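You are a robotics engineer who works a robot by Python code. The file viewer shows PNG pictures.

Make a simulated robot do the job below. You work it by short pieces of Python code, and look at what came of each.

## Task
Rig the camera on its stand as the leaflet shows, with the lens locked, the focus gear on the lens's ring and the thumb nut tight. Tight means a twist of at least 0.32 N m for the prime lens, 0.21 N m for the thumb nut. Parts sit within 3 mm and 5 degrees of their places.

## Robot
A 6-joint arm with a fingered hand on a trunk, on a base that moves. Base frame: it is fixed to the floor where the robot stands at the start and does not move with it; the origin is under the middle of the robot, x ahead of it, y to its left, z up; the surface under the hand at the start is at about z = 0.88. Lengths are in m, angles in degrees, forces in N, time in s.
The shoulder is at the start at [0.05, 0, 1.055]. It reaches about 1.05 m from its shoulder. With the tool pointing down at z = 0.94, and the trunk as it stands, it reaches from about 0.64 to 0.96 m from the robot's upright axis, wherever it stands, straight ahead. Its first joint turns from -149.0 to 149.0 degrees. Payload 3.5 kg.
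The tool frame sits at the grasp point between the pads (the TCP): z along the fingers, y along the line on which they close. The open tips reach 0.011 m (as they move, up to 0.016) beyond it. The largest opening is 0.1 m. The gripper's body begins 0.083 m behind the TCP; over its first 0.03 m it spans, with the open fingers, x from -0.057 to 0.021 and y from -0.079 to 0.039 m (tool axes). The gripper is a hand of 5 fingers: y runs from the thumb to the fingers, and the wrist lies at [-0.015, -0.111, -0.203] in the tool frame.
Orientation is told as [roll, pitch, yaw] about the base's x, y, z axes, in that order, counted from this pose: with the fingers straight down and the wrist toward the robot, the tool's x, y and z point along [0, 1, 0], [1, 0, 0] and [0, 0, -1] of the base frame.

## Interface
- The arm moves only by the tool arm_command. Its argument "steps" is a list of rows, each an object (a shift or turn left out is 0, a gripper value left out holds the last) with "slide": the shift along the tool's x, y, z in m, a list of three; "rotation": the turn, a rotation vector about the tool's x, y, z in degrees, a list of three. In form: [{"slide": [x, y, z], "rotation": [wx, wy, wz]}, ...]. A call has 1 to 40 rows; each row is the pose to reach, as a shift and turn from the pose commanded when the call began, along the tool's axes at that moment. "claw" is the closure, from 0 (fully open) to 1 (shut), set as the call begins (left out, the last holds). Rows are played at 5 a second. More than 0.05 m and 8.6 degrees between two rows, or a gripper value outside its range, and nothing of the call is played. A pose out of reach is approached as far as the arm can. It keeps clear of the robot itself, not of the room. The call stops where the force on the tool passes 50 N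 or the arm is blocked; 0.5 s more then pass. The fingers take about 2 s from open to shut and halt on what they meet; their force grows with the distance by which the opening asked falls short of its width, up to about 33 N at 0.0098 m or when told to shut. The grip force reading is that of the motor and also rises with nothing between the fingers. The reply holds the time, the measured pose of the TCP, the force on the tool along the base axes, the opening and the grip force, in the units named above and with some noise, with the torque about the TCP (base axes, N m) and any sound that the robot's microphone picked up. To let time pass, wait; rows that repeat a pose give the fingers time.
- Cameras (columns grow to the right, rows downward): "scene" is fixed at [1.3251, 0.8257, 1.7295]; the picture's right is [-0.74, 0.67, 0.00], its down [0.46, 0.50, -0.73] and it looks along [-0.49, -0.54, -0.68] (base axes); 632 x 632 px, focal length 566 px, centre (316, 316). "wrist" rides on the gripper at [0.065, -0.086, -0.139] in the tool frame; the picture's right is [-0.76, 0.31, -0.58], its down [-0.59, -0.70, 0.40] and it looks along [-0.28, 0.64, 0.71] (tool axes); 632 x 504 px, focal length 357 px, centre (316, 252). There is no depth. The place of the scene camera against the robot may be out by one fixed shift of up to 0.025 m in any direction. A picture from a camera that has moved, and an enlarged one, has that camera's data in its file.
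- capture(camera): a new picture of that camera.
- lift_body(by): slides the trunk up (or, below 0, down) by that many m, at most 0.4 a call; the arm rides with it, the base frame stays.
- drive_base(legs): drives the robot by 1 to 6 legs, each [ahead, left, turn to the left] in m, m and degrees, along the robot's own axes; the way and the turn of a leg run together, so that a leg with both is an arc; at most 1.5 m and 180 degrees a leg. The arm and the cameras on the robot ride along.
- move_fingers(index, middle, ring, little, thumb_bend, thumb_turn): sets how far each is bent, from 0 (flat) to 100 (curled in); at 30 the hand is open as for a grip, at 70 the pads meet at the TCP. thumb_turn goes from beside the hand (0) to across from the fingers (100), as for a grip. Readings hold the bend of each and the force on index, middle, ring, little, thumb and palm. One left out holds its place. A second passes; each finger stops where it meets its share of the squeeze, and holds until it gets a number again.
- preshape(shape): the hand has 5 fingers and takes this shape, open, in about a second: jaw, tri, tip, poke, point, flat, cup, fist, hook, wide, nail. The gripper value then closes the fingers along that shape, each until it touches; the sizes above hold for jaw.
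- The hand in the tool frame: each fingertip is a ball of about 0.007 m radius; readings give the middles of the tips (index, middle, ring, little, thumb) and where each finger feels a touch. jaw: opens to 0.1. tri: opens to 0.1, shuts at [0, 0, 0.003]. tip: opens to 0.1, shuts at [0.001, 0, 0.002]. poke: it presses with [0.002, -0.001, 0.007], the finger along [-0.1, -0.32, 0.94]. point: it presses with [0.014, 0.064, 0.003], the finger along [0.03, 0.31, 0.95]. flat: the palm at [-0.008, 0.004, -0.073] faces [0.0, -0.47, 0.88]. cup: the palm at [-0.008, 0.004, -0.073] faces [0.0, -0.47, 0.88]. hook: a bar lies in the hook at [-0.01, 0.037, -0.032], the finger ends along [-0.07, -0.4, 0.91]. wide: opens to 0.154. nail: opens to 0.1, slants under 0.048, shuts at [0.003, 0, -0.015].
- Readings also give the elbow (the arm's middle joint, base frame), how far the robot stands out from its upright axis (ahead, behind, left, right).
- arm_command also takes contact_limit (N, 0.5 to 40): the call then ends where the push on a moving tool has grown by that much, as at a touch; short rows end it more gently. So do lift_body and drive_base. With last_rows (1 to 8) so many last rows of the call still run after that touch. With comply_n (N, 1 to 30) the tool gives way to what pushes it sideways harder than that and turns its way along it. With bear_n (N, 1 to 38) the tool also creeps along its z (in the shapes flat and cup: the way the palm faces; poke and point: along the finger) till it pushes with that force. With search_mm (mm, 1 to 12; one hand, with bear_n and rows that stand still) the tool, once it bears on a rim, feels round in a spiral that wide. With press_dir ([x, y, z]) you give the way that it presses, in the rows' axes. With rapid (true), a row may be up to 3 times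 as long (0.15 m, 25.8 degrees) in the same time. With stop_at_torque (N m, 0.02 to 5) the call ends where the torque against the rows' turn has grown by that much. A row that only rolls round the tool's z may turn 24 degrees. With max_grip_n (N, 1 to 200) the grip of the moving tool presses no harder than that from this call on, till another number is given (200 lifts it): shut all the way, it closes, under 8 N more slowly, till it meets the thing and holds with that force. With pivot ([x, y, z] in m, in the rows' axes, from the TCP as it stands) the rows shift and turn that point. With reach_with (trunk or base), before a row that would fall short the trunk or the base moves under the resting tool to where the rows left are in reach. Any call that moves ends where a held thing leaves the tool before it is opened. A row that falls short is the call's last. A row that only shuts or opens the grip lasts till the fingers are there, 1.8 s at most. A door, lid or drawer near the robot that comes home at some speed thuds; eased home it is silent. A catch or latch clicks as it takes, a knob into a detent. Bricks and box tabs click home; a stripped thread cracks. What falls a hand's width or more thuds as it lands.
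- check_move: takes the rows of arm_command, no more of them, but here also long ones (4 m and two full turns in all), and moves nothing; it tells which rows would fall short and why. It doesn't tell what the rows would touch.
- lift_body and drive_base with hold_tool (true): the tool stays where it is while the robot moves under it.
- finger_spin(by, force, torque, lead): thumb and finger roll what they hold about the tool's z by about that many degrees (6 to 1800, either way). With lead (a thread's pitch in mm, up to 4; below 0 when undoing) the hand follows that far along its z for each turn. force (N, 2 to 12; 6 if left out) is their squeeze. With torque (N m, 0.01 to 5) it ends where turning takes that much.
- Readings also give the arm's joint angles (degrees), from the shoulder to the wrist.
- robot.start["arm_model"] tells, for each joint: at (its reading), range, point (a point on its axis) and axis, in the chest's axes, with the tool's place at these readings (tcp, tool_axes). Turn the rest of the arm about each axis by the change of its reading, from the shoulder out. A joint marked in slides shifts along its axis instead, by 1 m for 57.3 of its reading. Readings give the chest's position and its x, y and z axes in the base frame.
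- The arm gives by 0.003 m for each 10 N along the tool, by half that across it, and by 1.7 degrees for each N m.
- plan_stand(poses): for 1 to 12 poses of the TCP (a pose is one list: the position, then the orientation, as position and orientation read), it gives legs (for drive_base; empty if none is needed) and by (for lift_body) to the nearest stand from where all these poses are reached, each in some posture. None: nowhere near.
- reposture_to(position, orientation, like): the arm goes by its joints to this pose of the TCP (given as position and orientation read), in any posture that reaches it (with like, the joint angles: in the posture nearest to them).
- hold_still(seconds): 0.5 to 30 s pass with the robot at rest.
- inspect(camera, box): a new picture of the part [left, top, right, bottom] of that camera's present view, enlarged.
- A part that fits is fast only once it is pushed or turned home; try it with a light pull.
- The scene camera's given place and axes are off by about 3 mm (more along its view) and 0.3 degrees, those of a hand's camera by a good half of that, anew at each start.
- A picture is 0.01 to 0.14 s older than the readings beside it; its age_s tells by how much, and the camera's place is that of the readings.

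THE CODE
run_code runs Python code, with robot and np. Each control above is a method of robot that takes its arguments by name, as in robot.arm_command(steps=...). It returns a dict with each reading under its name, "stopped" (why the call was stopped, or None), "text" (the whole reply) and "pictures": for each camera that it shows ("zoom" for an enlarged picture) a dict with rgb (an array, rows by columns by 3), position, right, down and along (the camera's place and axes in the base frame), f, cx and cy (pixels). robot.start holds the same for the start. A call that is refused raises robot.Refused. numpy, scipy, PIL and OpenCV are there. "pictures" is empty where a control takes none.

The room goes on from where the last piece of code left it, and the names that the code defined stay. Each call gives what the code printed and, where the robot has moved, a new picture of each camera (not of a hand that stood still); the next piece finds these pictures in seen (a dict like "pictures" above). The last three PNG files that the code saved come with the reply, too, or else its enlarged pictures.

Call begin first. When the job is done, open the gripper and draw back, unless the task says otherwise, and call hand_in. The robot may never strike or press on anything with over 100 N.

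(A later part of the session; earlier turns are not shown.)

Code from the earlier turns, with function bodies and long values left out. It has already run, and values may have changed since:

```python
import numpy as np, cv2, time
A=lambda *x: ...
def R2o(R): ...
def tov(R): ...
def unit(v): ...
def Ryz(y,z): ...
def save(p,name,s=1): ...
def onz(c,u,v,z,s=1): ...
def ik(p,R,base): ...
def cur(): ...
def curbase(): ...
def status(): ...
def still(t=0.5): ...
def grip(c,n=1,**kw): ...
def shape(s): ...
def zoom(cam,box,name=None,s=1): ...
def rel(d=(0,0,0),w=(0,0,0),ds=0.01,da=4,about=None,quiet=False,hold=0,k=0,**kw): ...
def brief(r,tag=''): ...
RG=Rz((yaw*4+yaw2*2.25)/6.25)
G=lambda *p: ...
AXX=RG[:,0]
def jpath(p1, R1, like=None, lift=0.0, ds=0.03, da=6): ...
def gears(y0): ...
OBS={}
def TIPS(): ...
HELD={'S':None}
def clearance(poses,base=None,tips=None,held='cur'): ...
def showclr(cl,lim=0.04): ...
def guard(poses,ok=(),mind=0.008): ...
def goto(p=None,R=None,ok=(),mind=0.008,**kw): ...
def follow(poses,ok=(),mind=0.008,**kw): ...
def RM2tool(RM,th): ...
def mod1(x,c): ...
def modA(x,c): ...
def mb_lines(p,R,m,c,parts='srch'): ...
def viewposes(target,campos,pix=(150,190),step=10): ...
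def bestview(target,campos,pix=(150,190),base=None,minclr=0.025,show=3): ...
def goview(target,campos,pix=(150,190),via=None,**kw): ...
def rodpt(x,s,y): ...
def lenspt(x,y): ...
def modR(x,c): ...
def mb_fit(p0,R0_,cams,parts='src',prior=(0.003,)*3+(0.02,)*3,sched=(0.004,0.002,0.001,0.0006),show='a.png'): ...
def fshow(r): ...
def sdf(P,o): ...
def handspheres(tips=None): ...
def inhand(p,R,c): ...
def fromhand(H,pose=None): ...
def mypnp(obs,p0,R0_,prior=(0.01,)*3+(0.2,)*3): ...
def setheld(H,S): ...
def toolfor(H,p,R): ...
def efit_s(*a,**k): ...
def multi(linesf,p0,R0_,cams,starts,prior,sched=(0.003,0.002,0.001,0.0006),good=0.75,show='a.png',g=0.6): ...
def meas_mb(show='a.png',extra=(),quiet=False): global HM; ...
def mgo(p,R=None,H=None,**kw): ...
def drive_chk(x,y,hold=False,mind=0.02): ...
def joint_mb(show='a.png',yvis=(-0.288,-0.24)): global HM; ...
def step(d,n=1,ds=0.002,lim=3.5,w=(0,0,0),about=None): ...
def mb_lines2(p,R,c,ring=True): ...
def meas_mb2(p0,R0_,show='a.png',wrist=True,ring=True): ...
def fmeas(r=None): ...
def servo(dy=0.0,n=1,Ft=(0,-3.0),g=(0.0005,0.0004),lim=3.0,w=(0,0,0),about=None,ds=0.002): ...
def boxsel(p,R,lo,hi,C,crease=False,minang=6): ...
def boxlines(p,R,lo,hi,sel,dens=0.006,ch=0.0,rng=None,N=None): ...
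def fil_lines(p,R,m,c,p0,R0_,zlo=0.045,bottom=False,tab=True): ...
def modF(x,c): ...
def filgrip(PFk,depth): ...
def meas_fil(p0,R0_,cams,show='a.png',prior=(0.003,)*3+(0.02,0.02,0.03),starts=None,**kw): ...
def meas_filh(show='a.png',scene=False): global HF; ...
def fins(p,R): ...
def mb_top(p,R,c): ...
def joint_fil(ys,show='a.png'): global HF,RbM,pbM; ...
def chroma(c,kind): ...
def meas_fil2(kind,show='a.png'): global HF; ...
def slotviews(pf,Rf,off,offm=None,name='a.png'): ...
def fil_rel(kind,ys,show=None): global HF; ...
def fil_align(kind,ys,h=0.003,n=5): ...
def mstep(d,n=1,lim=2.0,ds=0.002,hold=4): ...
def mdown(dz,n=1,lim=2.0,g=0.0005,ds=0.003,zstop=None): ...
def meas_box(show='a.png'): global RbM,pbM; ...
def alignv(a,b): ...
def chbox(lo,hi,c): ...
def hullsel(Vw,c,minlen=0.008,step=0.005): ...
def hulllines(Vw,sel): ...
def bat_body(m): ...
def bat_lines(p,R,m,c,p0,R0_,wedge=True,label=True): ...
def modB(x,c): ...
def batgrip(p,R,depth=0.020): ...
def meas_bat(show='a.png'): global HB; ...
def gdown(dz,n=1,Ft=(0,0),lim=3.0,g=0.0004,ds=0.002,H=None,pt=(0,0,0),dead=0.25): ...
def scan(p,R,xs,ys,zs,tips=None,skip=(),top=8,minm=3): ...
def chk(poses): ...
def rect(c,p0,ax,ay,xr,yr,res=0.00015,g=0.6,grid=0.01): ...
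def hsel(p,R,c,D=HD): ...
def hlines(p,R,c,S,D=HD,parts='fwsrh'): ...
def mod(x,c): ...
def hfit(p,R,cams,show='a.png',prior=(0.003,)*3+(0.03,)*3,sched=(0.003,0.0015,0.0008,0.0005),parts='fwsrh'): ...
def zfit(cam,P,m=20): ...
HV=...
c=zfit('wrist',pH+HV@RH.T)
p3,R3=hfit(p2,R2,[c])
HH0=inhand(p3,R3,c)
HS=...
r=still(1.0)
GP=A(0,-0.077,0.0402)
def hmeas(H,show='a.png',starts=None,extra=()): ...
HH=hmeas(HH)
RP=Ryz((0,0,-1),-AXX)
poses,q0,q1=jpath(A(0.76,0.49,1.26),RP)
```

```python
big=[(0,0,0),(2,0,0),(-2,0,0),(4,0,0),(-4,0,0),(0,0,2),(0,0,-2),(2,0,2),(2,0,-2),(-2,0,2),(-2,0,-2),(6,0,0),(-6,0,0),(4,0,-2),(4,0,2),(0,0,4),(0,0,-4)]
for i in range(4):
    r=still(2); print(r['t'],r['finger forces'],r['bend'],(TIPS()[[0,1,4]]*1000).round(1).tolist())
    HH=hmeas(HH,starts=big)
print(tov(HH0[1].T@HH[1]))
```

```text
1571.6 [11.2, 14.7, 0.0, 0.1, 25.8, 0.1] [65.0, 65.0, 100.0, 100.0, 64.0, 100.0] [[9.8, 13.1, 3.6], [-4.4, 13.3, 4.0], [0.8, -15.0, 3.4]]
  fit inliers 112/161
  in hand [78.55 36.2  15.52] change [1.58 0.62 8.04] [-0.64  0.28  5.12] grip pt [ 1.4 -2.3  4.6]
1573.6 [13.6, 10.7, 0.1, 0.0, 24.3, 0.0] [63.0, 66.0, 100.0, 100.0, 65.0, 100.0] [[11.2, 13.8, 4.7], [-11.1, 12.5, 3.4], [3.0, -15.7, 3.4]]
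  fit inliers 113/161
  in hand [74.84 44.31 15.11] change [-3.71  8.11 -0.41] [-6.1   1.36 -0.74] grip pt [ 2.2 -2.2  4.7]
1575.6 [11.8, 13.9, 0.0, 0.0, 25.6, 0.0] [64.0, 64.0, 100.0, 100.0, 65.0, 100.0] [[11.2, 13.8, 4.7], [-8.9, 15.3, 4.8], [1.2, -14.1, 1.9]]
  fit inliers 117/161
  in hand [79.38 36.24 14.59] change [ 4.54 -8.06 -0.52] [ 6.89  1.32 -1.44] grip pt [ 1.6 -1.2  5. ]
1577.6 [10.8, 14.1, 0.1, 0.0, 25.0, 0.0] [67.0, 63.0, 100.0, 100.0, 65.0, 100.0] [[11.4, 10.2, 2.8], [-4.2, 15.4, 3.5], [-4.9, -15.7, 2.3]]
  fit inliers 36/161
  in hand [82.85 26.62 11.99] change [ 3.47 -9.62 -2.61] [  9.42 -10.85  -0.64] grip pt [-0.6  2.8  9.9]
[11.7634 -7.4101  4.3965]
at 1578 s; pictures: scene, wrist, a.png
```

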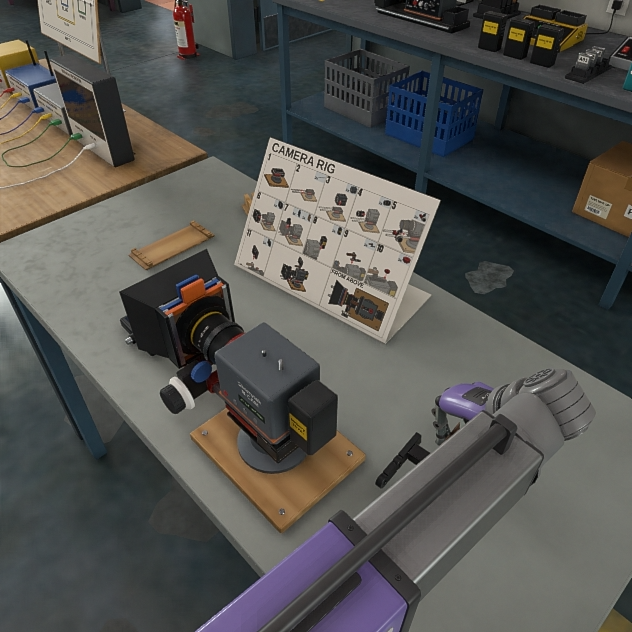

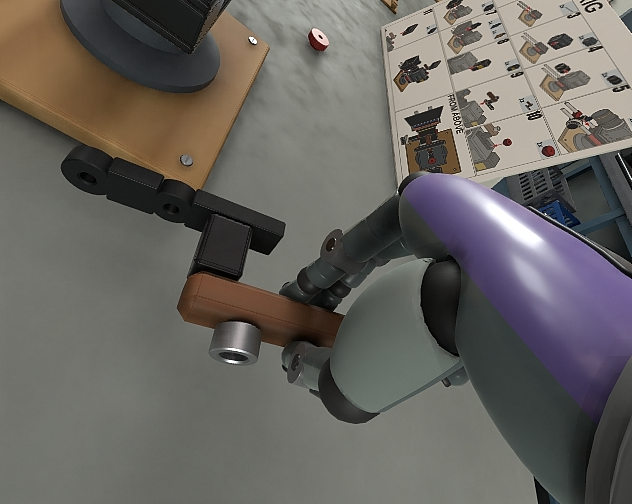

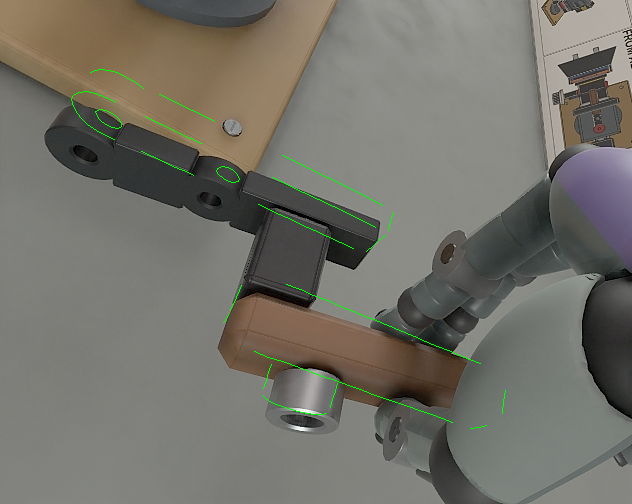

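```python
rel((0,0,-0.055),ds=0.015,claw=0.88,max_grip_n=200)
for i in range(4):
    r=still(0.7); print(r['t'],r['finger forces'],r['bend'],(TIPS()[[0,1,4]]*1000).round(1).tolist(),r['gripper_width'])
```

```text
rel t=1578.9 p=[0.8382, 0.5914, 0.9306] o=[0.0, -0.1, -99.4] F=[0.0, 0.4, -0.4] T=[0.01, 0.03, 0.02] w=0.0134 g=0.1 
1579.6 [0.1, 0.0, 0.0, 0.0, 0.0, 0.1] [65.0, 65.0, 93.0, 96.0, 65.0, 100.0] [[9.3, 13.5, 4.6], [-8.0, 12.7, 4.3], [0.5, -13.8, 3.2]] 0.0126
1580.3 [0.1, 0.0, 0.0, 0.0, 0.1, 0.0] [65.0, 65.0, 93.0, 96.0, 65.0, 100.0] [[9.3, 13.5, 4.6], [-8.0, 12.7, 4.3], [0.5, -13.8, 3.2]] 0.0126
1581.0 [0.1, 0.1, 0.0, 0.0, 0.0, 0.1] [65.0, 65.0, 93.0, 96.0, 65.0, 100.0] [[9.3, 13.5, 4.6], [-8.0, 12.7, 4.3], [0.5, -13.8, 3.2]] 0.0126
1581.7 [0.0, 0.0, 0.1, 0.0, 0.1, 0.0] [65.0, 65.0, 93.0, 96.0, 65.0, 100.0] [[9.3, 13.5, 4.6], [-8.0, 12.7, 4.3], [0.5, -13.8, 3.2]] 0.0126
at 1582 s; pictures: scene, wrist
```

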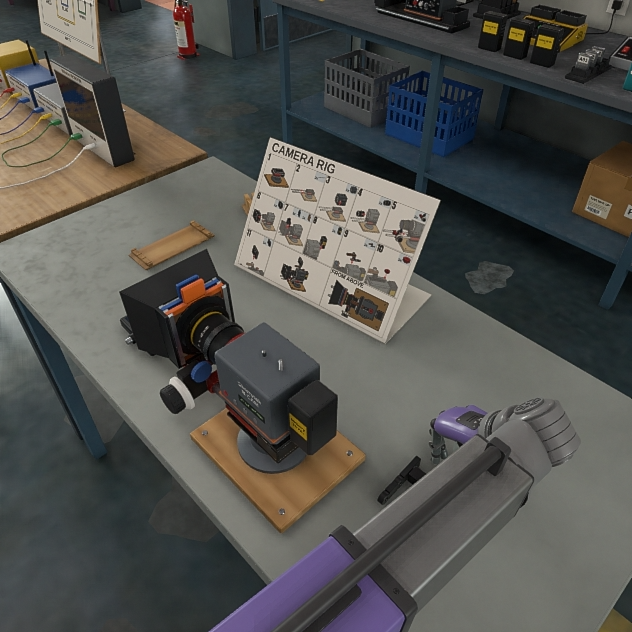

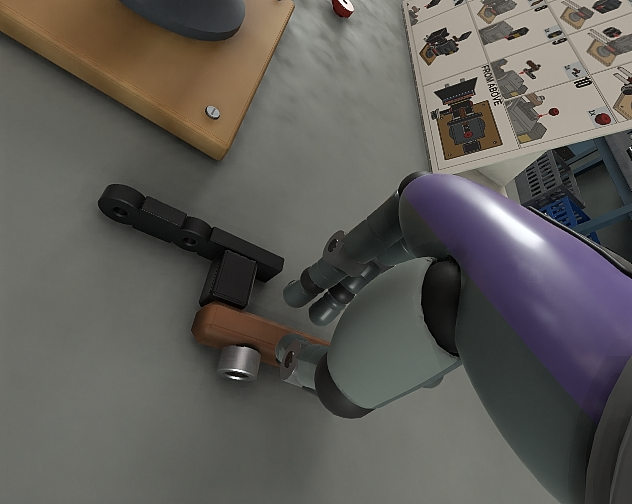

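```python
HELD['S']=None
rel((0,0,0.03)); shape('tip'); grip(0.42,1,max_grip_n=12); print(TIPS())
c=zoom('wrist',[40,120,403,410]); save(c,'b.png',1.5)
```

```text
rel t=1582.9 p=[0.8407, 0.5914, 0.9592] o=[0.0, -0.1, -99.4] F=[0.1, -0.6, 0.3] T=[0.01, 0.01, -0.03] w=0.0126 g=0.1 
grip t=1585.5 p=[0.8407, 0.5914, 0.959] o=[0.0, -0.1, -99.4] F=[0.21, -0.14, 0.06] T=[0.02, 0.01, 0.01] w=0.0598 g=0.0 
  ff [0.0, 0.0, 0.0, 0.0, 0.0, 0.0]
[[ 0.0005  0.035   0.004 ]
 [-0.0092 -0.012  -0.0318]
 [-0.0241 -0.0169 -0.041 ]
 [-0.0345 -0.0142 -0.0489]
 [ 0.0001 -0.0367  0.0029]]
at 1586 s; pictures: scene, wrist, b.png
```

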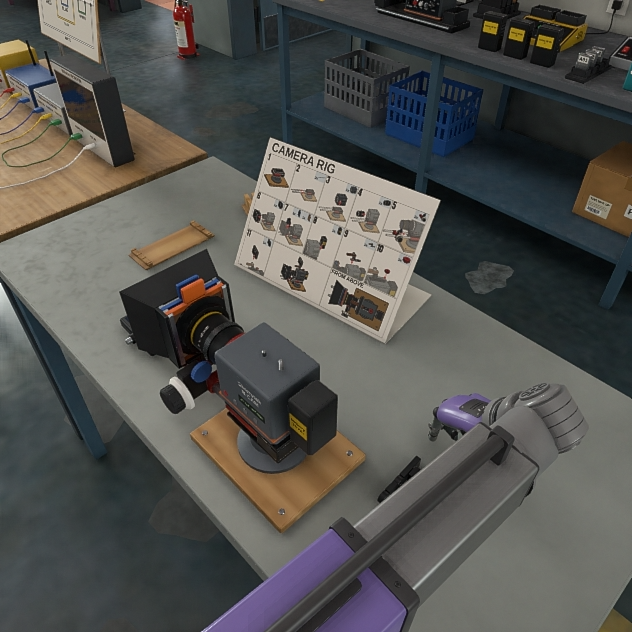

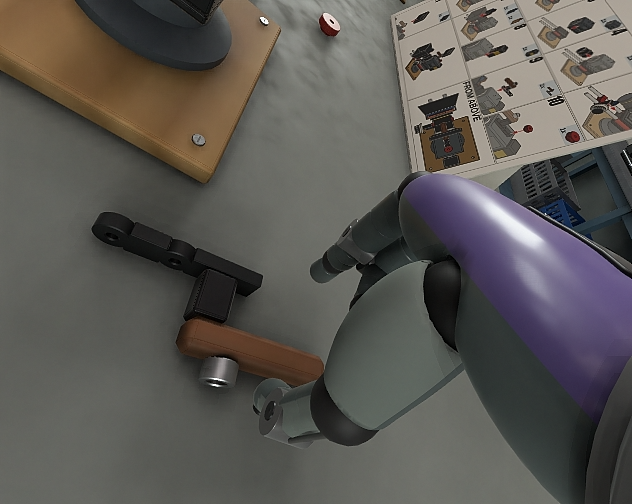

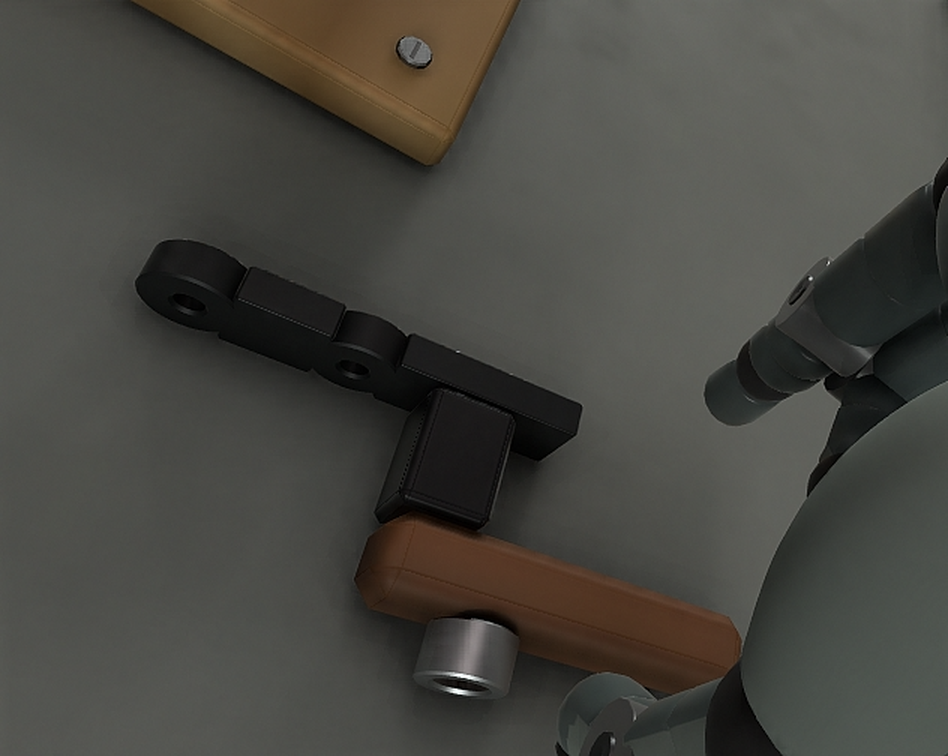

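```python
a=onz(c,188,302,0.890,1.5); b=onz(c,352,368,0.890,1.5); yH=unit(a-b); zH=np.cross([0,0,1],yH); print(a,b,yH)
pH,RH=hfit(b,np.array([[0,0,1],yH,zH]).T,[c],prior=(0.003,0.003,0.0007,0.01,0.01,0.04))
yH=unit(RH[:,1]*A(1,1,0)); zH=np.cross([0,0,1],yH); RB=Ryz(-zH,(0,0,-1)); print(pH,R2o(RB))
GP=A(0,-0.0465,0.046); PG=pH+RH@GP; print(PG)
print(chk([(PG*A(1,1,0)+A(0,0,0.95),RB),(PG+A(0,0,0.002),RB)]),ik(PG,RB,curbase())[0])
```

```text
[0.9381 0.5602 0.89  ] [0.9013 0.5575 0.89  ] [0.9973 0.0736 0.    ]
efit: 150/161 pts, inliers 126, median 0.05 mm
[0.9011 0.558  0.8905] [  0.       0.     -85.2342]
[0.8509 0.6    0.8906]
None [   1.2926   80.1348    0.       11.7576   36.8019  -85.9967 -101.1847]
at 1586 s; pictures: scene, wrist, a.png
```

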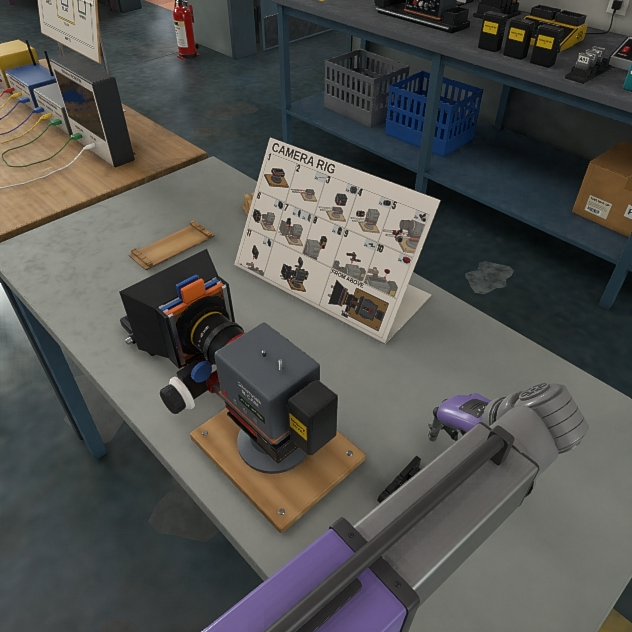

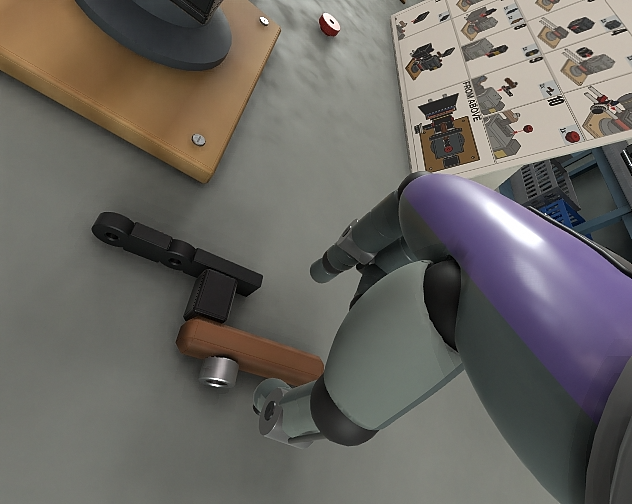

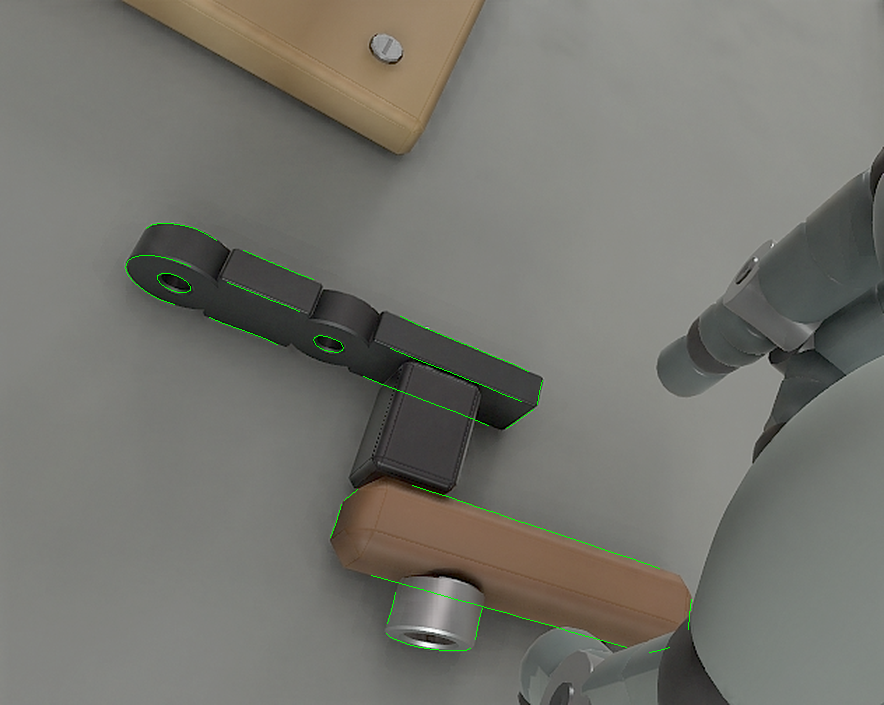

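```python
def pinchpose(pH,RH):
    th=pH+RH@A(0,-0.0452,0.0690); ix=pH+RH@A(0,-0.0480,0.0233); y=(ix-th)*A(1,1,0); R=Ryz(y,(0,0,-1)); m=(th+ix)/2
    p=m-R@A(0.0003,-0.0008,0); p[2]=m[2]+0.0035+0.0010*(-1); return p,R
tp,RB=pinchpose(pH,RH); print(tp,R2o(RB))
grip(0.53,1)
goto(tp*A(1,1,0)+A(0,0,0.955),RB); goto(tp*A(1,1,0)+A(0,0,0.915),RB,ok=('table',),ds=0.01); still(0.6); print(TIPS())
c=zfit('wrist',pH+HV@RH.T); p2,R2=hfit(pH,RH,[c],prior=(0.002,0.002,0.0005,0.005,0.005,0.02)); print((p2-pH)*1000,tov(R2@RH.T))
p,R=cur(); print(((p+TIPS()@R.T-p2)@R2*1000).round(1))
```

```text
[0.8505 0.5993 0.8931] [  0.       0.     -88.7393]
grip t=1586.9 p=[0.8407, 0.5914, 0.959] o=[0.0, -0.1, -99.4] F=[-0.04, -0.14, -0.06] T=[0.04, -0.02, 0.01] w=0.0475 g=0.1 
  ff [0.1, 0.0, 0.0, 0.1, 0.0, 0.0]
goto t=1587.9 p=[0.8507, 0.5985, 0.9544] o=[-0.1, -0.1, -88.9] F=[-0.5, 0.2, -0.5] T=[-0.03, -0.04, -0.01] w=0.049 g=0.1 
goto t=1589.3 p=[0.8498, 0.5997, 0.915] o=[0.0, -0.1, -88.9] F=[0.1, -0.6, 0.1] T=[0.01, 0.0, 0.01] w=0.049 g=0.0 
[[ 0.0003  0.0296  0.0044]
 [-0.0092 -0.012  -0.0318]
 [-0.0239 -0.0161 -0.0409]
 [-0.0325 -0.0162 -0.0479]
 [ 0.0004 -0.0308  0.0027]]
efit: 121/161 pts, inliers 105, median 0.05 mm
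[-0.0995 -1.1074 -1.1513] [-0.0495  0.0355  0.0325]
[[ 21.8 -49.1  17.5]
 [ 57.8 -55.7  59.8]
 [ 66.9 -70.1  64.9]
 [ 73.9 -78.7  65.6]
 [ 23.1 -45.1  77.8]]
at 1590 s; pictures: scene, wrist, a.png
```

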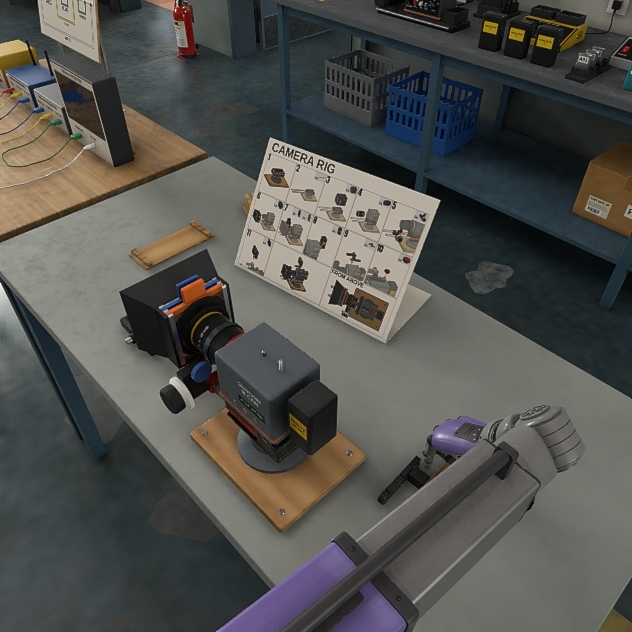

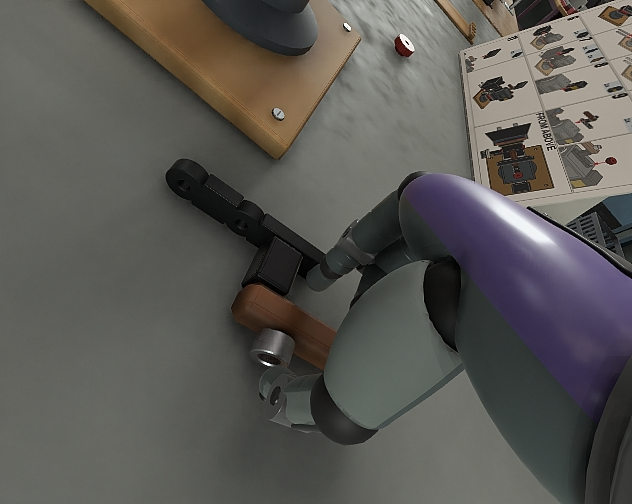

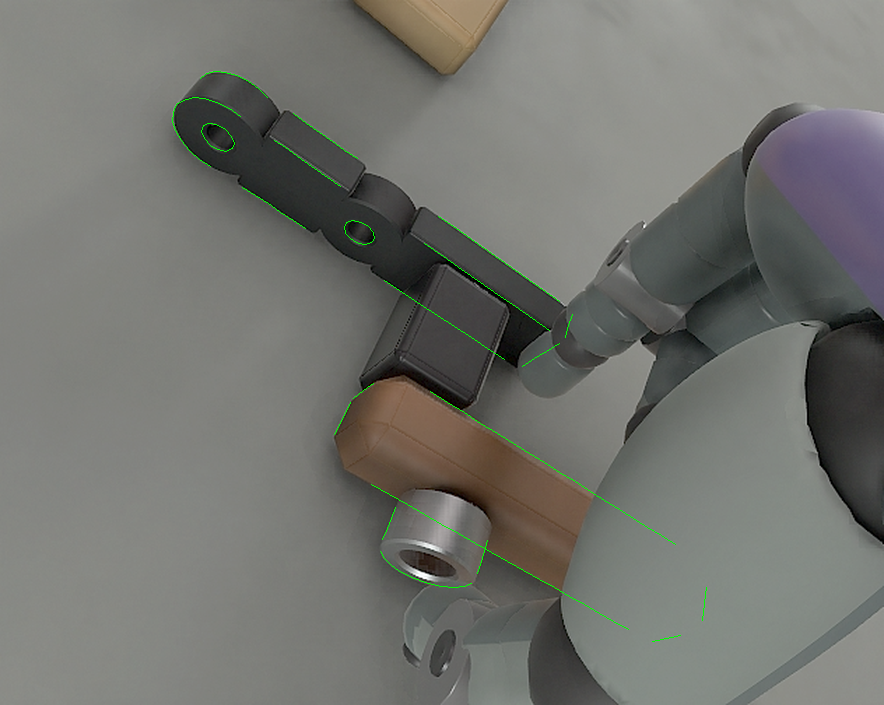

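```python
tp,RB=pinchpose(p2,R2); print(tp)
goto(tp+A(0,0,0.006),RB,ok=('table',),ds=0.004,contact_limit=2)
goto(tp,RB,ok=('table',),ds=0.003,contact_limit=2); brief(still(0.6))
p,R=cur(); print(((p+TIPS()[[0,4]]@R.T-p2)@R2*1000).round(1))
grip(1.0,4,max_grip_n=3); grip(1.0,3,max_grip_n=8); grip(1.0,3,max_grip_n=14); print(TIPS())
c=zfit('wrist',pH+HV@RH.T); p3,R3=hfit(p2,R2,[c]); print((p3-p2)*1000,tov(R3@R2.T))
p,R=cur(); print(((p+TIPS()[[0,4]]@R.T-p3)@R3*1000).round(1))
```

```text
[0.8504 0.5982 0.8919]
goto t=1591.7 p=[0.8502, 0.5976, 0.8977] o=[-0.1, -0.1, -88.9] F=[-0.2, 0.0, 0.4] T=[0.0, -0.01, -0.04] w=0.049 g=0.1 
goto t=1593.0 p=[0.85, 0.5982, 0.8925] o=[-0.1, -0.1, -88.8] F=[0.0, 0.3, 1.0] T=[0.02, 0.0, -0.06] w=0.049 g=0.0 touch: [[0.0054, 0.031, -0.0152], -, -, -, [0.0042, -0.034, 0.0117]] | stopped in row 2: the force on the tool changed by as much as was asked; the commanded pose now lies on the row's line, as far along as the tool got
 t=1593.6 p=[0.8517, 0.5985, 0.8928] o=[-0.1, -0.1, -88.8] F=[-0.51, -0.22, 0.49] T=[-0.02, -0.01, 0.01] w=0.0522 g=0.0 touch: [[0.0023, 0.0307, -0.0189], -, -, -, [0.0038, -0.0353, 0.0125]]
[[ -0.8 -48.1  14.2]
 [  0.5 -43.8  77.7]]
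grip t=1596.0 p=[0.8517, 0.5985, 0.8928] o=[-0.1, -0.1, -88.9] F=[-0.15, 0.02, 0.72] T=[0.04, -0.02, -0.02] w=0.0285 g=3.4 touch: [[0.0003, 0.0144, 0.004], -, -, -, [-0.0004, -0.0187, 0.004]]
  ff [4.3, 0.0, 0.0, 0.0, 4.0, 0.0]
grip t=1597.0 p=[0.8518, 0.5984, 0.8932] o=[0.0, 0.0, -88.9] F=[0.02, -0.54, 0.59] T=[-0.02, 0.0, -0.01] w=0.0229 g=7.2 touch: [[0.0, 0.013, 0.004], -, -, -, [-0.0007, -0.0193, 0.0017]]
  ff [9.9, 0.0, 0.0, 0.0, 10.4, 0.1]
grip t=1597.7 p=[0.8519, 0.5989, 0.8929] o=[-0.1, 0.0, -88.9] F=[0.12, -0.06, 0.82] T=[-0.04, 0.01, 0.0] w=0.0254 g=14.1 touch: [[0.0002, 0.0138, 0.0034], -, -, -, [0.0008, -0.019, 0.0005]]
  ff [14.3, 0.0, 0.0, 0.1, 17.6, 0.1]
[[ 0.0004  0.0176  0.0039]
 [-0.0078 -0.0165 -0.0493]
 [-0.0231 -0.0195 -0.0552]
 [-0.0326 -0.017  -0.0612]
 [-0.0005 -0.0203  0.0022]]
efit: 118/161 pts, inliers 98, median 0.07 mm
[2.0208 3.8446 0.4668] [-0.0789 -0.0714  0.6906]
[[ -0.7 -48.2  25.3]
 [  0.9 -46.2  63.2]]
at 1598 s; pictures: scene, wrist, a.png
```

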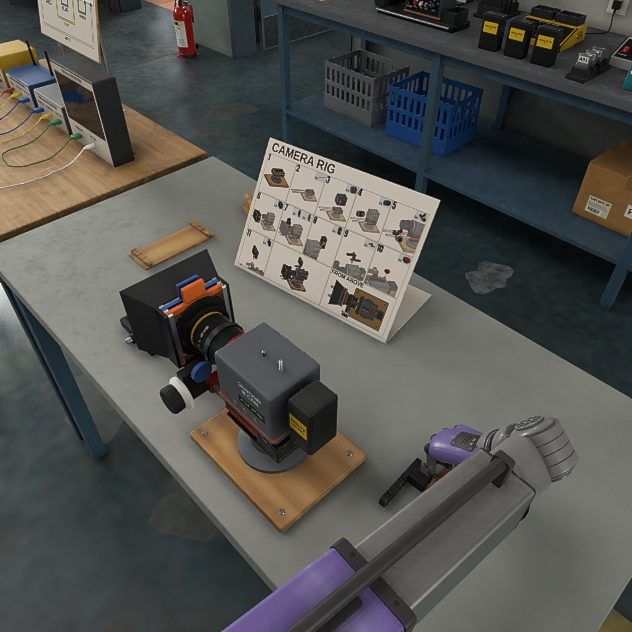

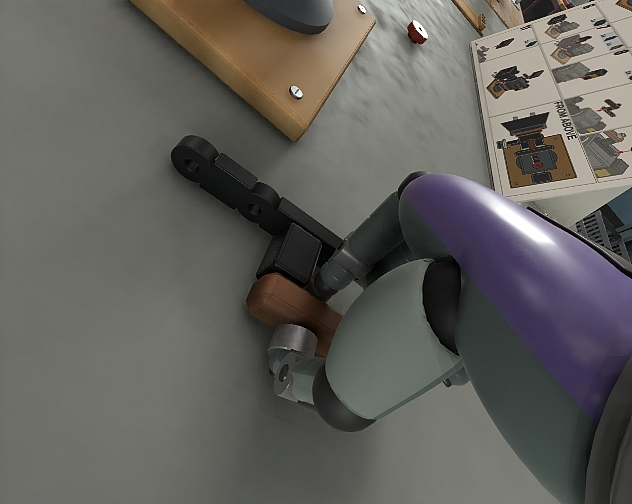

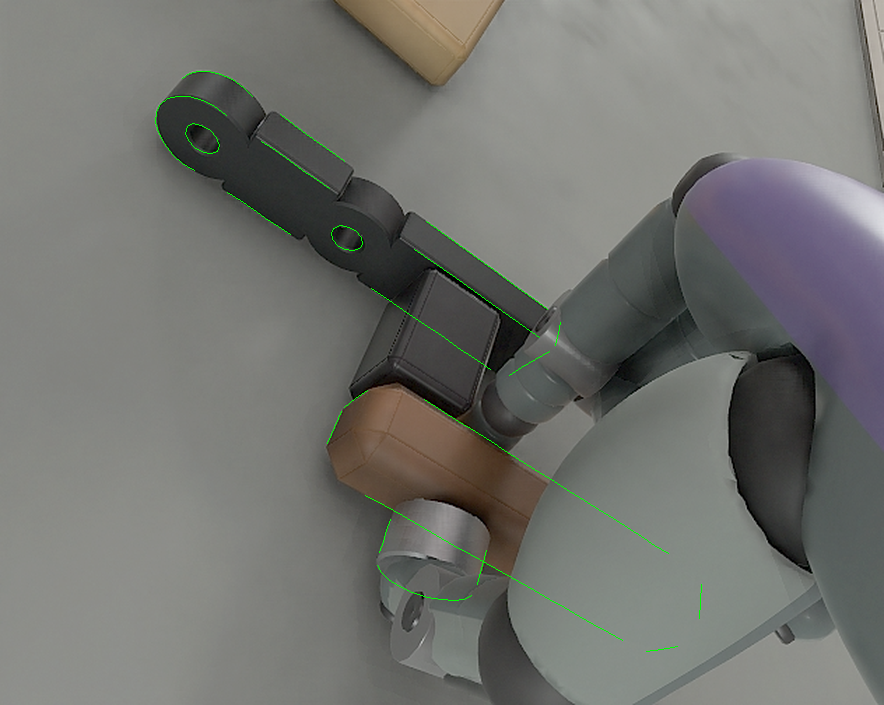

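```python
HH0=inhand(p3,R3,c); setheld(HH0,HS); GP=A(0,-0.047,0.045)
rel((0,0,0.007),ds=0.002); HH=HH0
for i in range(4):
    r=still(1.5); print(r['t'],r['mean force'],r['finger forces'],r['bend'],(TIPS()[[0,4]]*1000).round(1).tolist())
    HH=hmeas(HH,starts=big+[(0,2,0),(0,-2,0),(0,4,0),(0,-4,0)])
print(tov(HH0[1].T@HH[1]))
```

```text
rel t=1599.0 p=[0.8501, 0.5973, 0.8991] o=[-0.1, 0.0, -88.9] F=[0.6, 1.0, -1.5] T=[0.03, 0.03, 0.0] w=0.0253 g=14.4 touch: [[0.0008, 0.0136, 0.0029], -, -, -, [-0.0006, -0.0183, 0.0007]]
1600.5 [-0.05, -0.01, -1.3] [13.0, 0.0, 0.0, 0.0, 17.1, 0.0] [60.0, 100.0, 100.0, 100.0, 60.0, 100.0] [[0.4, 17.6, 3.9], [0.6, -20.5, 3.2]]
  fit inliers 95/161
  in hand [50.21 38.98  5.  ] change [-0.18 -0.16  1.97] [-0.17  0.6   1.96] grip pt [ 0.  -2.4  3. ]
1602.0 [-0.01, 0.02, -1.31] [13.2, 0.0, 0.0, 0.0, 17.1, 0.0] [60.0, 100.0, 100.0, 100.0, 60.0, 100.0] [[0.4, 17.6, 3.9], [0.6, -20.5, 3.2]]
  fit inliers 95/161
  in hand [50.19 38.85  4.87] change [-0.01 -0.13 -0.13] [-0.09  0.06  0.08] grip pt [ 0.1 -2.6  2.8]
1603.5 [0.02, -0.1, -1.47] [13.1, 0.0, 0.0, 0.0, 17.0, 0.0] [60.0, 100.0, 100.0, 100.0, 60.0, 100.0] [[0.4, 17.6, 3.9], [0.6, -20.5, 3.2]]
  fit inliers 93/161
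  in hand [50.19 38.88  4.91] change [-0.    0.03  0.04] [ 0.02 -0.   -0.02] grip pt [ 0.1 -2.6  2.9]
1605.0 [-0.08, -0.06, -1.36] [13.1, 0.0, 0.0, 0.1, 17.2, 0.0] [60.0, 100.0, 100.0, 100.0, 60.0, 100.0] [[0.4, 17.6, 3.9], [0.6, -20.5, 3.2]]
  fit inliers 94/161
  in hand [50.17 38.77  4.79] change [-0.02 -0.11 -0.12] [-0.11  0.02  0.17] grip pt [ 0.1 -2.8  2.6]
[-0.3536  0.6868  2.187 ]
at 1605 s; pictures: scene, wrist, a.png
```

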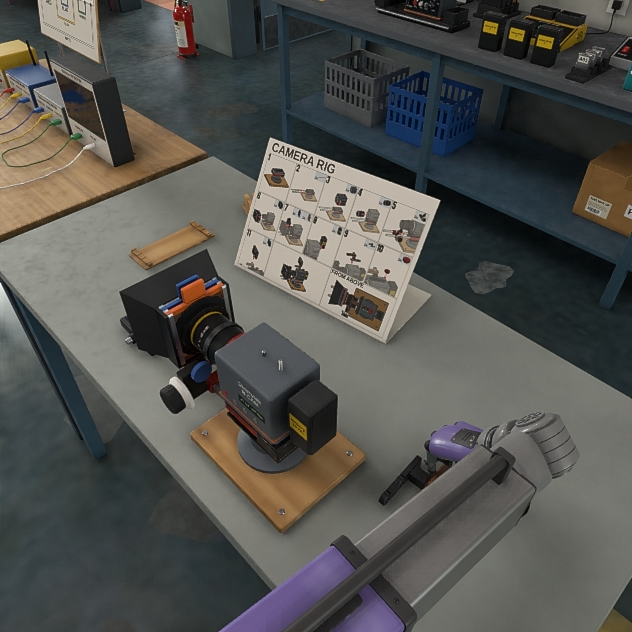

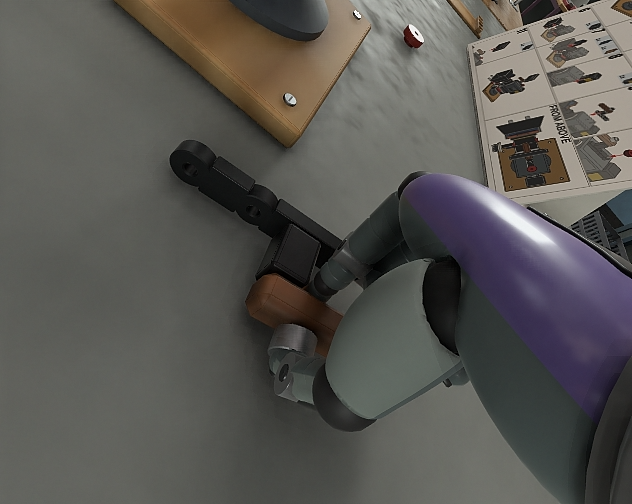

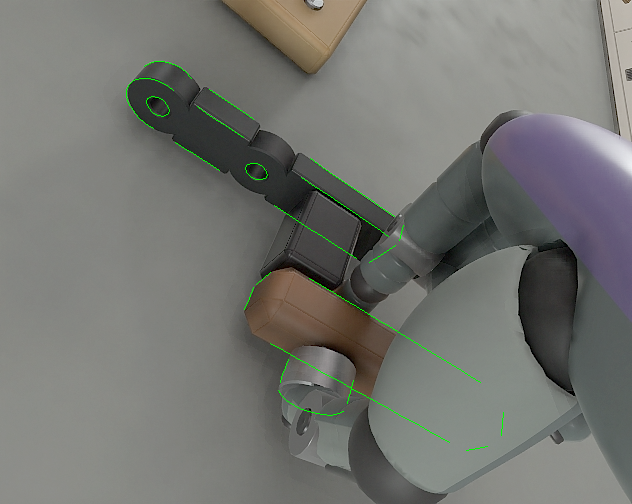

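```python
rel((0,0,0.025),ds=0.005); r=still(1.5); HH=hmeas(HH,starts=big); setheld(HH,HS)
rel((0,0,0.02),ds=0.005)
poses,q0,q1=jpath(A(0.76,0.49,1.26),RP); print(q0.round(0),q1.round(0)); follow(poses,run=False)
poses,q0,q1=jpath(A(0.74,0.52,1.02),RP,da=4); print(q0.round(0),q1.round(0)); follow(poses,run=False)
```

```text
rel t=1606.3 p=[0.8501, 0.5988, 0.9241] o=[-0.1, 0.0, -88.9] F=[0.4, -0.4, -2.0] T=[-0.01, 0.02, -0.01] w=0.0253 g=13.2 touch: [[-0.0005, 0.0135, 0.0023], -, -, -, [-0.0001, -0.0196, 0.0006]]
  fit inliers 96/161
  in hand [52.18 38.34  5.08] change [ 2.01 -0.43  0.29] [ 1.41  0.09 -1.04] grip pt [ 1.1 -2.   3.6]
rel t=1609.1 p=[0.8512, 0.5992, 0.9447] o=[-0.1, 0.0, -88.9] F=[0.0, -0.1, -1.9] T=[0.01, 0.01, 0.04] w=0.0245 g=14.0 touch: [[0.0026, 0.0131, 0.004], -, -, -, [0.0004, -0.0182, 0.0009]]
[  1.  85.   0.  11.  37. -87. -96.] [ -22.  106.    0.    7.  -19.  -56. -157.]
{}
22 rows; sweep [0.7296 0.4317 0.9334] [0.9397 0.6985 1.36  ] margin 14.9
[  1.  85.   0.  11.  37. -87. -96.] [ -18.   82.    0.    6.  -24.  -33. -150.]
{'table': (-29, 'held'), 'battery': (-15, 'arm'), 'body': (18, 'arm')}
32 rows; sweep [0.7142 0.4617 0.868 ] [0.9381 0.6988 1.12  ] margin 22.4
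at 1609 s; pictures: scene, wrist, a.png
```

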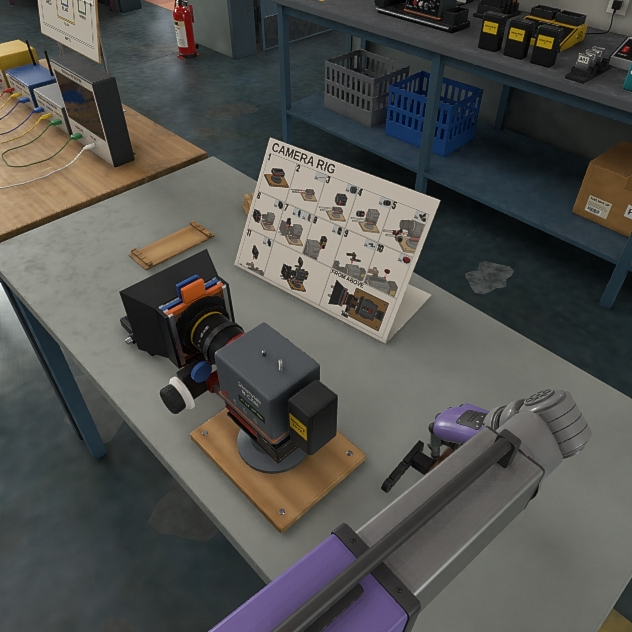

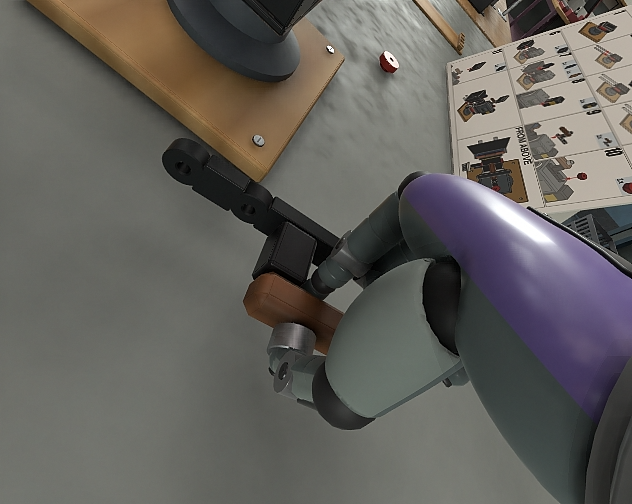

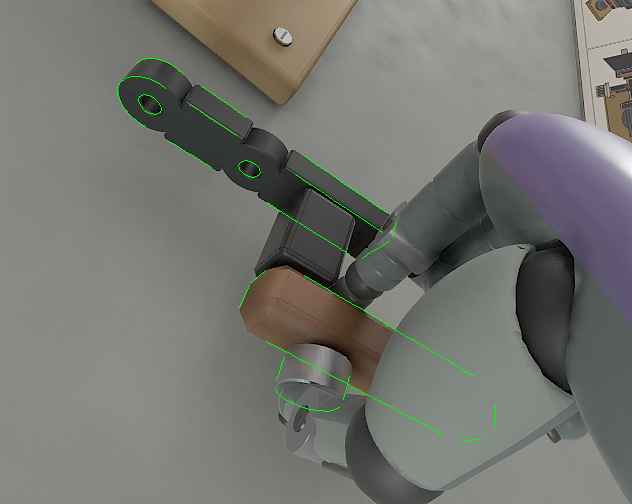

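```python
rel((0,0,0.02),ds=0.005)
poses,q0,q1=jpath(A(0.76,0.49,1.26),RP,da=3.5,ds=0.02); n=len(poses); print(n)
allst=big+[(0,2,0),(0,-2,0),(0,4,0),(0,-4,0)]
for part in (poses[:n//3],poses[n//3:2*n//3],poses[2*n//3:]):
    follow(part); r=still(0.7); print(r['finger forces']); H2=hmeas(HH,starts=allst); a=np.linalg.norm(tov(HH[1].T@H2[1])); HH=H2; setheld(HH,HS)
    if a>7: print('too much'); break
print(tov(HH0[1].T@HH[1])); print(status())
```

```text
rel t=1610.2 p=[0.8494, 0.5988, 0.9645] o=[-0.1, 0.0, -88.9] F=[-0.5, 0.3, -1.5] T=[-0.02, 0.01, 0.0] w=0.0259 g=13.7 touch: [[0.0016, 0.0131, 0.0037], -, -, -, [0.0012, -0.0188, 0.0007]]
36
{}
12 rows; sweep [0.747  0.4752 0.9522] [0.9398 0.699  1.1749] margin 26.8
follow t=1613.1 p=[0.8196, 0.5898, 1.0185] o=[-24.0, 26.3, -71.5] F=[-0.8, -0.2, -1.7] T=[0.03, 0.0, -0.01] w=0.0258 g=13.9 touch: [[0.0015, 0.0134, 0.004], -, -, -, [0.0012, -0.0188, 0.0002]]
[13.7, 0.1, 0.0, 0.1, 19.0, 0.0]
  fit inliers 90/161
  in hand [51.28 39.63  4.17] change [-0.9   1.28 -0.91] [-2.05 -0.08  1.63] grip pt [ 1.8 -2.5  1.5]
{}
12 rows; sweep [0.7293 0.4472 0.977 ] [0.9353 0.6751 1.2625] margin 27.8
follow t=1616.7 p=[0.7768, 0.5522, 1.1365] o=[-40.9, 60.2, -57.8] F=[-0.7, -0.2, -1.4] T=[0.01, 0.0, -0.01] w=0.0256 g=14.4 touch: [[0.0003, 0.0131, 0.0038], -, -, -, [0.001, -0.0186, 0.0017]]
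[13.9, 0.1, 0.0, 0.1, 19.7, 0.1]
  fit inliers 100/161
  in hand [53.02 38.02  7.21] change [ 1.74 -1.6   3.04] [1.61 0.46 1.43] grip pt [ 2.4 -2.7  3. ]
{}
12 rows; sweep [0.7304 0.4317 1.0786] [0.9146 0.6344 1.36  ] margin 14.9
follow t=1620.9 p=[0.7596, 0.4909, 1.2601] o=[145.9, 89.7, 147.4] F=[0.3, -1.0, -2.0] T=[-0.02, 0.0, -0.01] w=0.0266 g=14.4 touch: [[0.0014, 0.0128, 0.0045], -, -, -, [0.0024, -0.0187, 0.0012]]
[14.0, 0.1, 0.0, 0.0, 20.0, 0.1]
  fit inliers 82/161
  in hand [50.21 39.7   5.69] change [-2.81  1.67 -1.52] [-1.19  0.76  0.26] grip pt [ 0.5 -2.   0.7]
[-0.6036  1.9109  4.4751]
q [-21.9, 105.6, 0.0, 6.7, -19.4, -55.6, -156.7] base [  1.5512   0.6878 179.5      1.2109] ff [14.0, 0.1, 0.0, 0.0, 20.0, 0.1] bend [61.0, 100.0, 100.0, 100.0, 60.0, 100.0] tip
None
at 1622 s; pictures: scene, wrist, a.png
```

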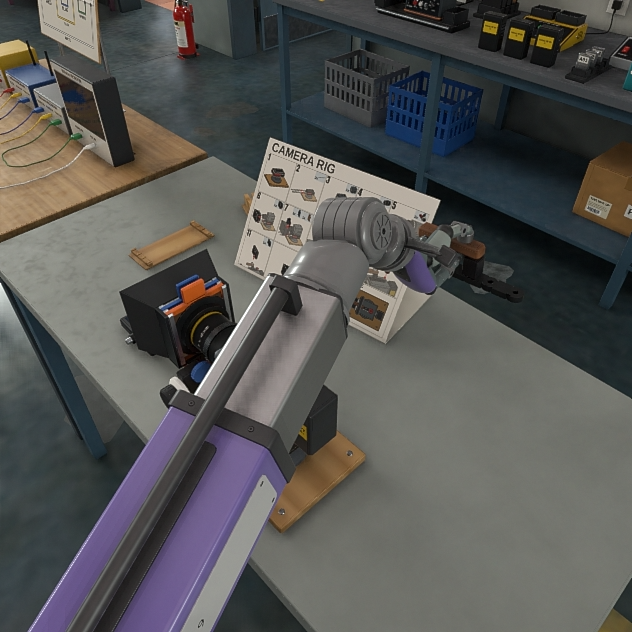

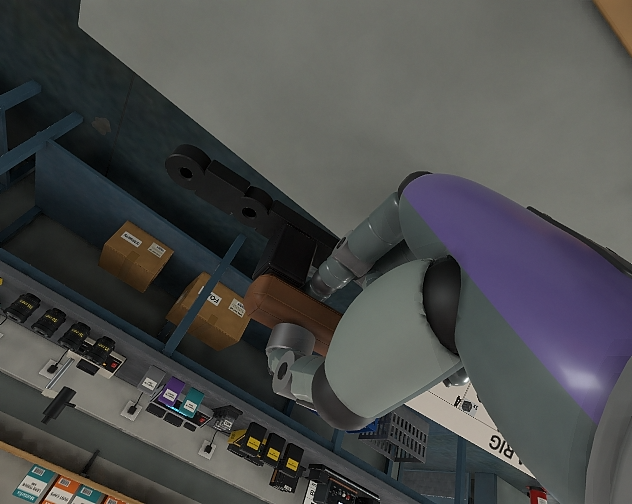

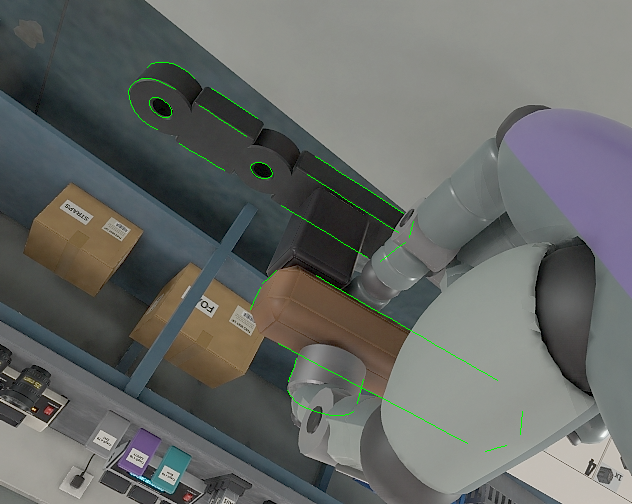

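```python
drive_chk(1.77,0.62); print(status())
HH=hmeas(HH,starts=allst); setheld(HH,HS)
pt,Rt=toolfor(HH,G(0,-0.010,1.165),RG); print(pt,ik(pt,Rt,curbase())[0]); 
pe,Re=toolfor(HH,G(0,-0.010,1.117),RG); print(showclr(clearance([(pe,Re)],held=None)),ik(pe,Re,curbase())[0],chk([(pt,Rt),(pe,Re)]))
goto(pt+A(0,0,0.03),Rt,ds=0.02); goto(pt,Rt,ds=0.01); still(0.7)
zs=look('scene',G(0,-0.03,1.15),0.2,'b.png',1.3); HH=hmeas(HH,starts=allst)
```

```text
drive clr {}
drive t=1623.6 p=[0.9802, 0.4229, 1.2613] o=[146.0, 89.7, 147.5] F=[-0.3, -0.3, -0.9] T=[-0.01, -0.03, 0.03] w=0.0256 g=13.9 touch: [[0.0009, 0.0127, 0.0049], -, -, -, [0.001, -0.0188, 0.0007]]
  base [  1.7693   0.625  179.4      1.2101]
q [-21.9, 105.6, 0.0, 6.7, -19.4, -55.6, -156.6] base [  1.7693   0.625  179.4      1.2101] ff [13.8, 0.0, 0.0, 0.0, 20.4, 0.0] bend [61.0, 100.0, 100.0, 100.0, 60.0, 100.0] tip
None
  fit inliers 81/161
  in hand [50.92 40.52  4.45] change [ 0.71  0.82 -1.24] [-0.92  0.49  0.42] grip pt [ 2.  -2.  -1.3]
[1.0032 0.3084 1.2081] [ -33.6191  100.8149    0.        8.6145  -30.0623  -59.2414 -136.8783]
{'body': (13, 'finger0'), 'mount': (32, 'finger0'), 'pins': (36, 'finger0')} [ -33.6191   96.4734    0.        8.2008  -31.485   -55.5105 -134.2413] None
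goto t=1625.7 p=[1.0028, 0.3081, 1.2369] o=[-46.8, 86.1, -50.0] F=[0.1, 0.4, -0.9] T=[-0.01, 0.01, -0.02] w=0.0256 g=14.3 touch: [[0.0006, 0.0129, 0.0046], -, -, -, [0.0004, -0.0196, 0.0013]]
goto t=1627.2 p=[1.0027, 0.3067, 1.2074] o=[-47.6, 86.0, -50.6] F=[0.1, 1.1, -2.1] T=[-0.03, -0.05, -0.03] w=0.0256 g=14.6 touch: [[0.0012, 0.0134, 0.0043], -, -, -, [0.0011, -0.0185, 0.0019]]
  fit inliers 85/161
  in hand [50.71 40.14  8.05] change [-0.21 -0.38  3.6 ] [ 0.95 -0.9  -0.8 ] grip pt [ 1.  -1.6  3.6]
at 1628 s; pictures: scene, wrist, b.png, a.png
```

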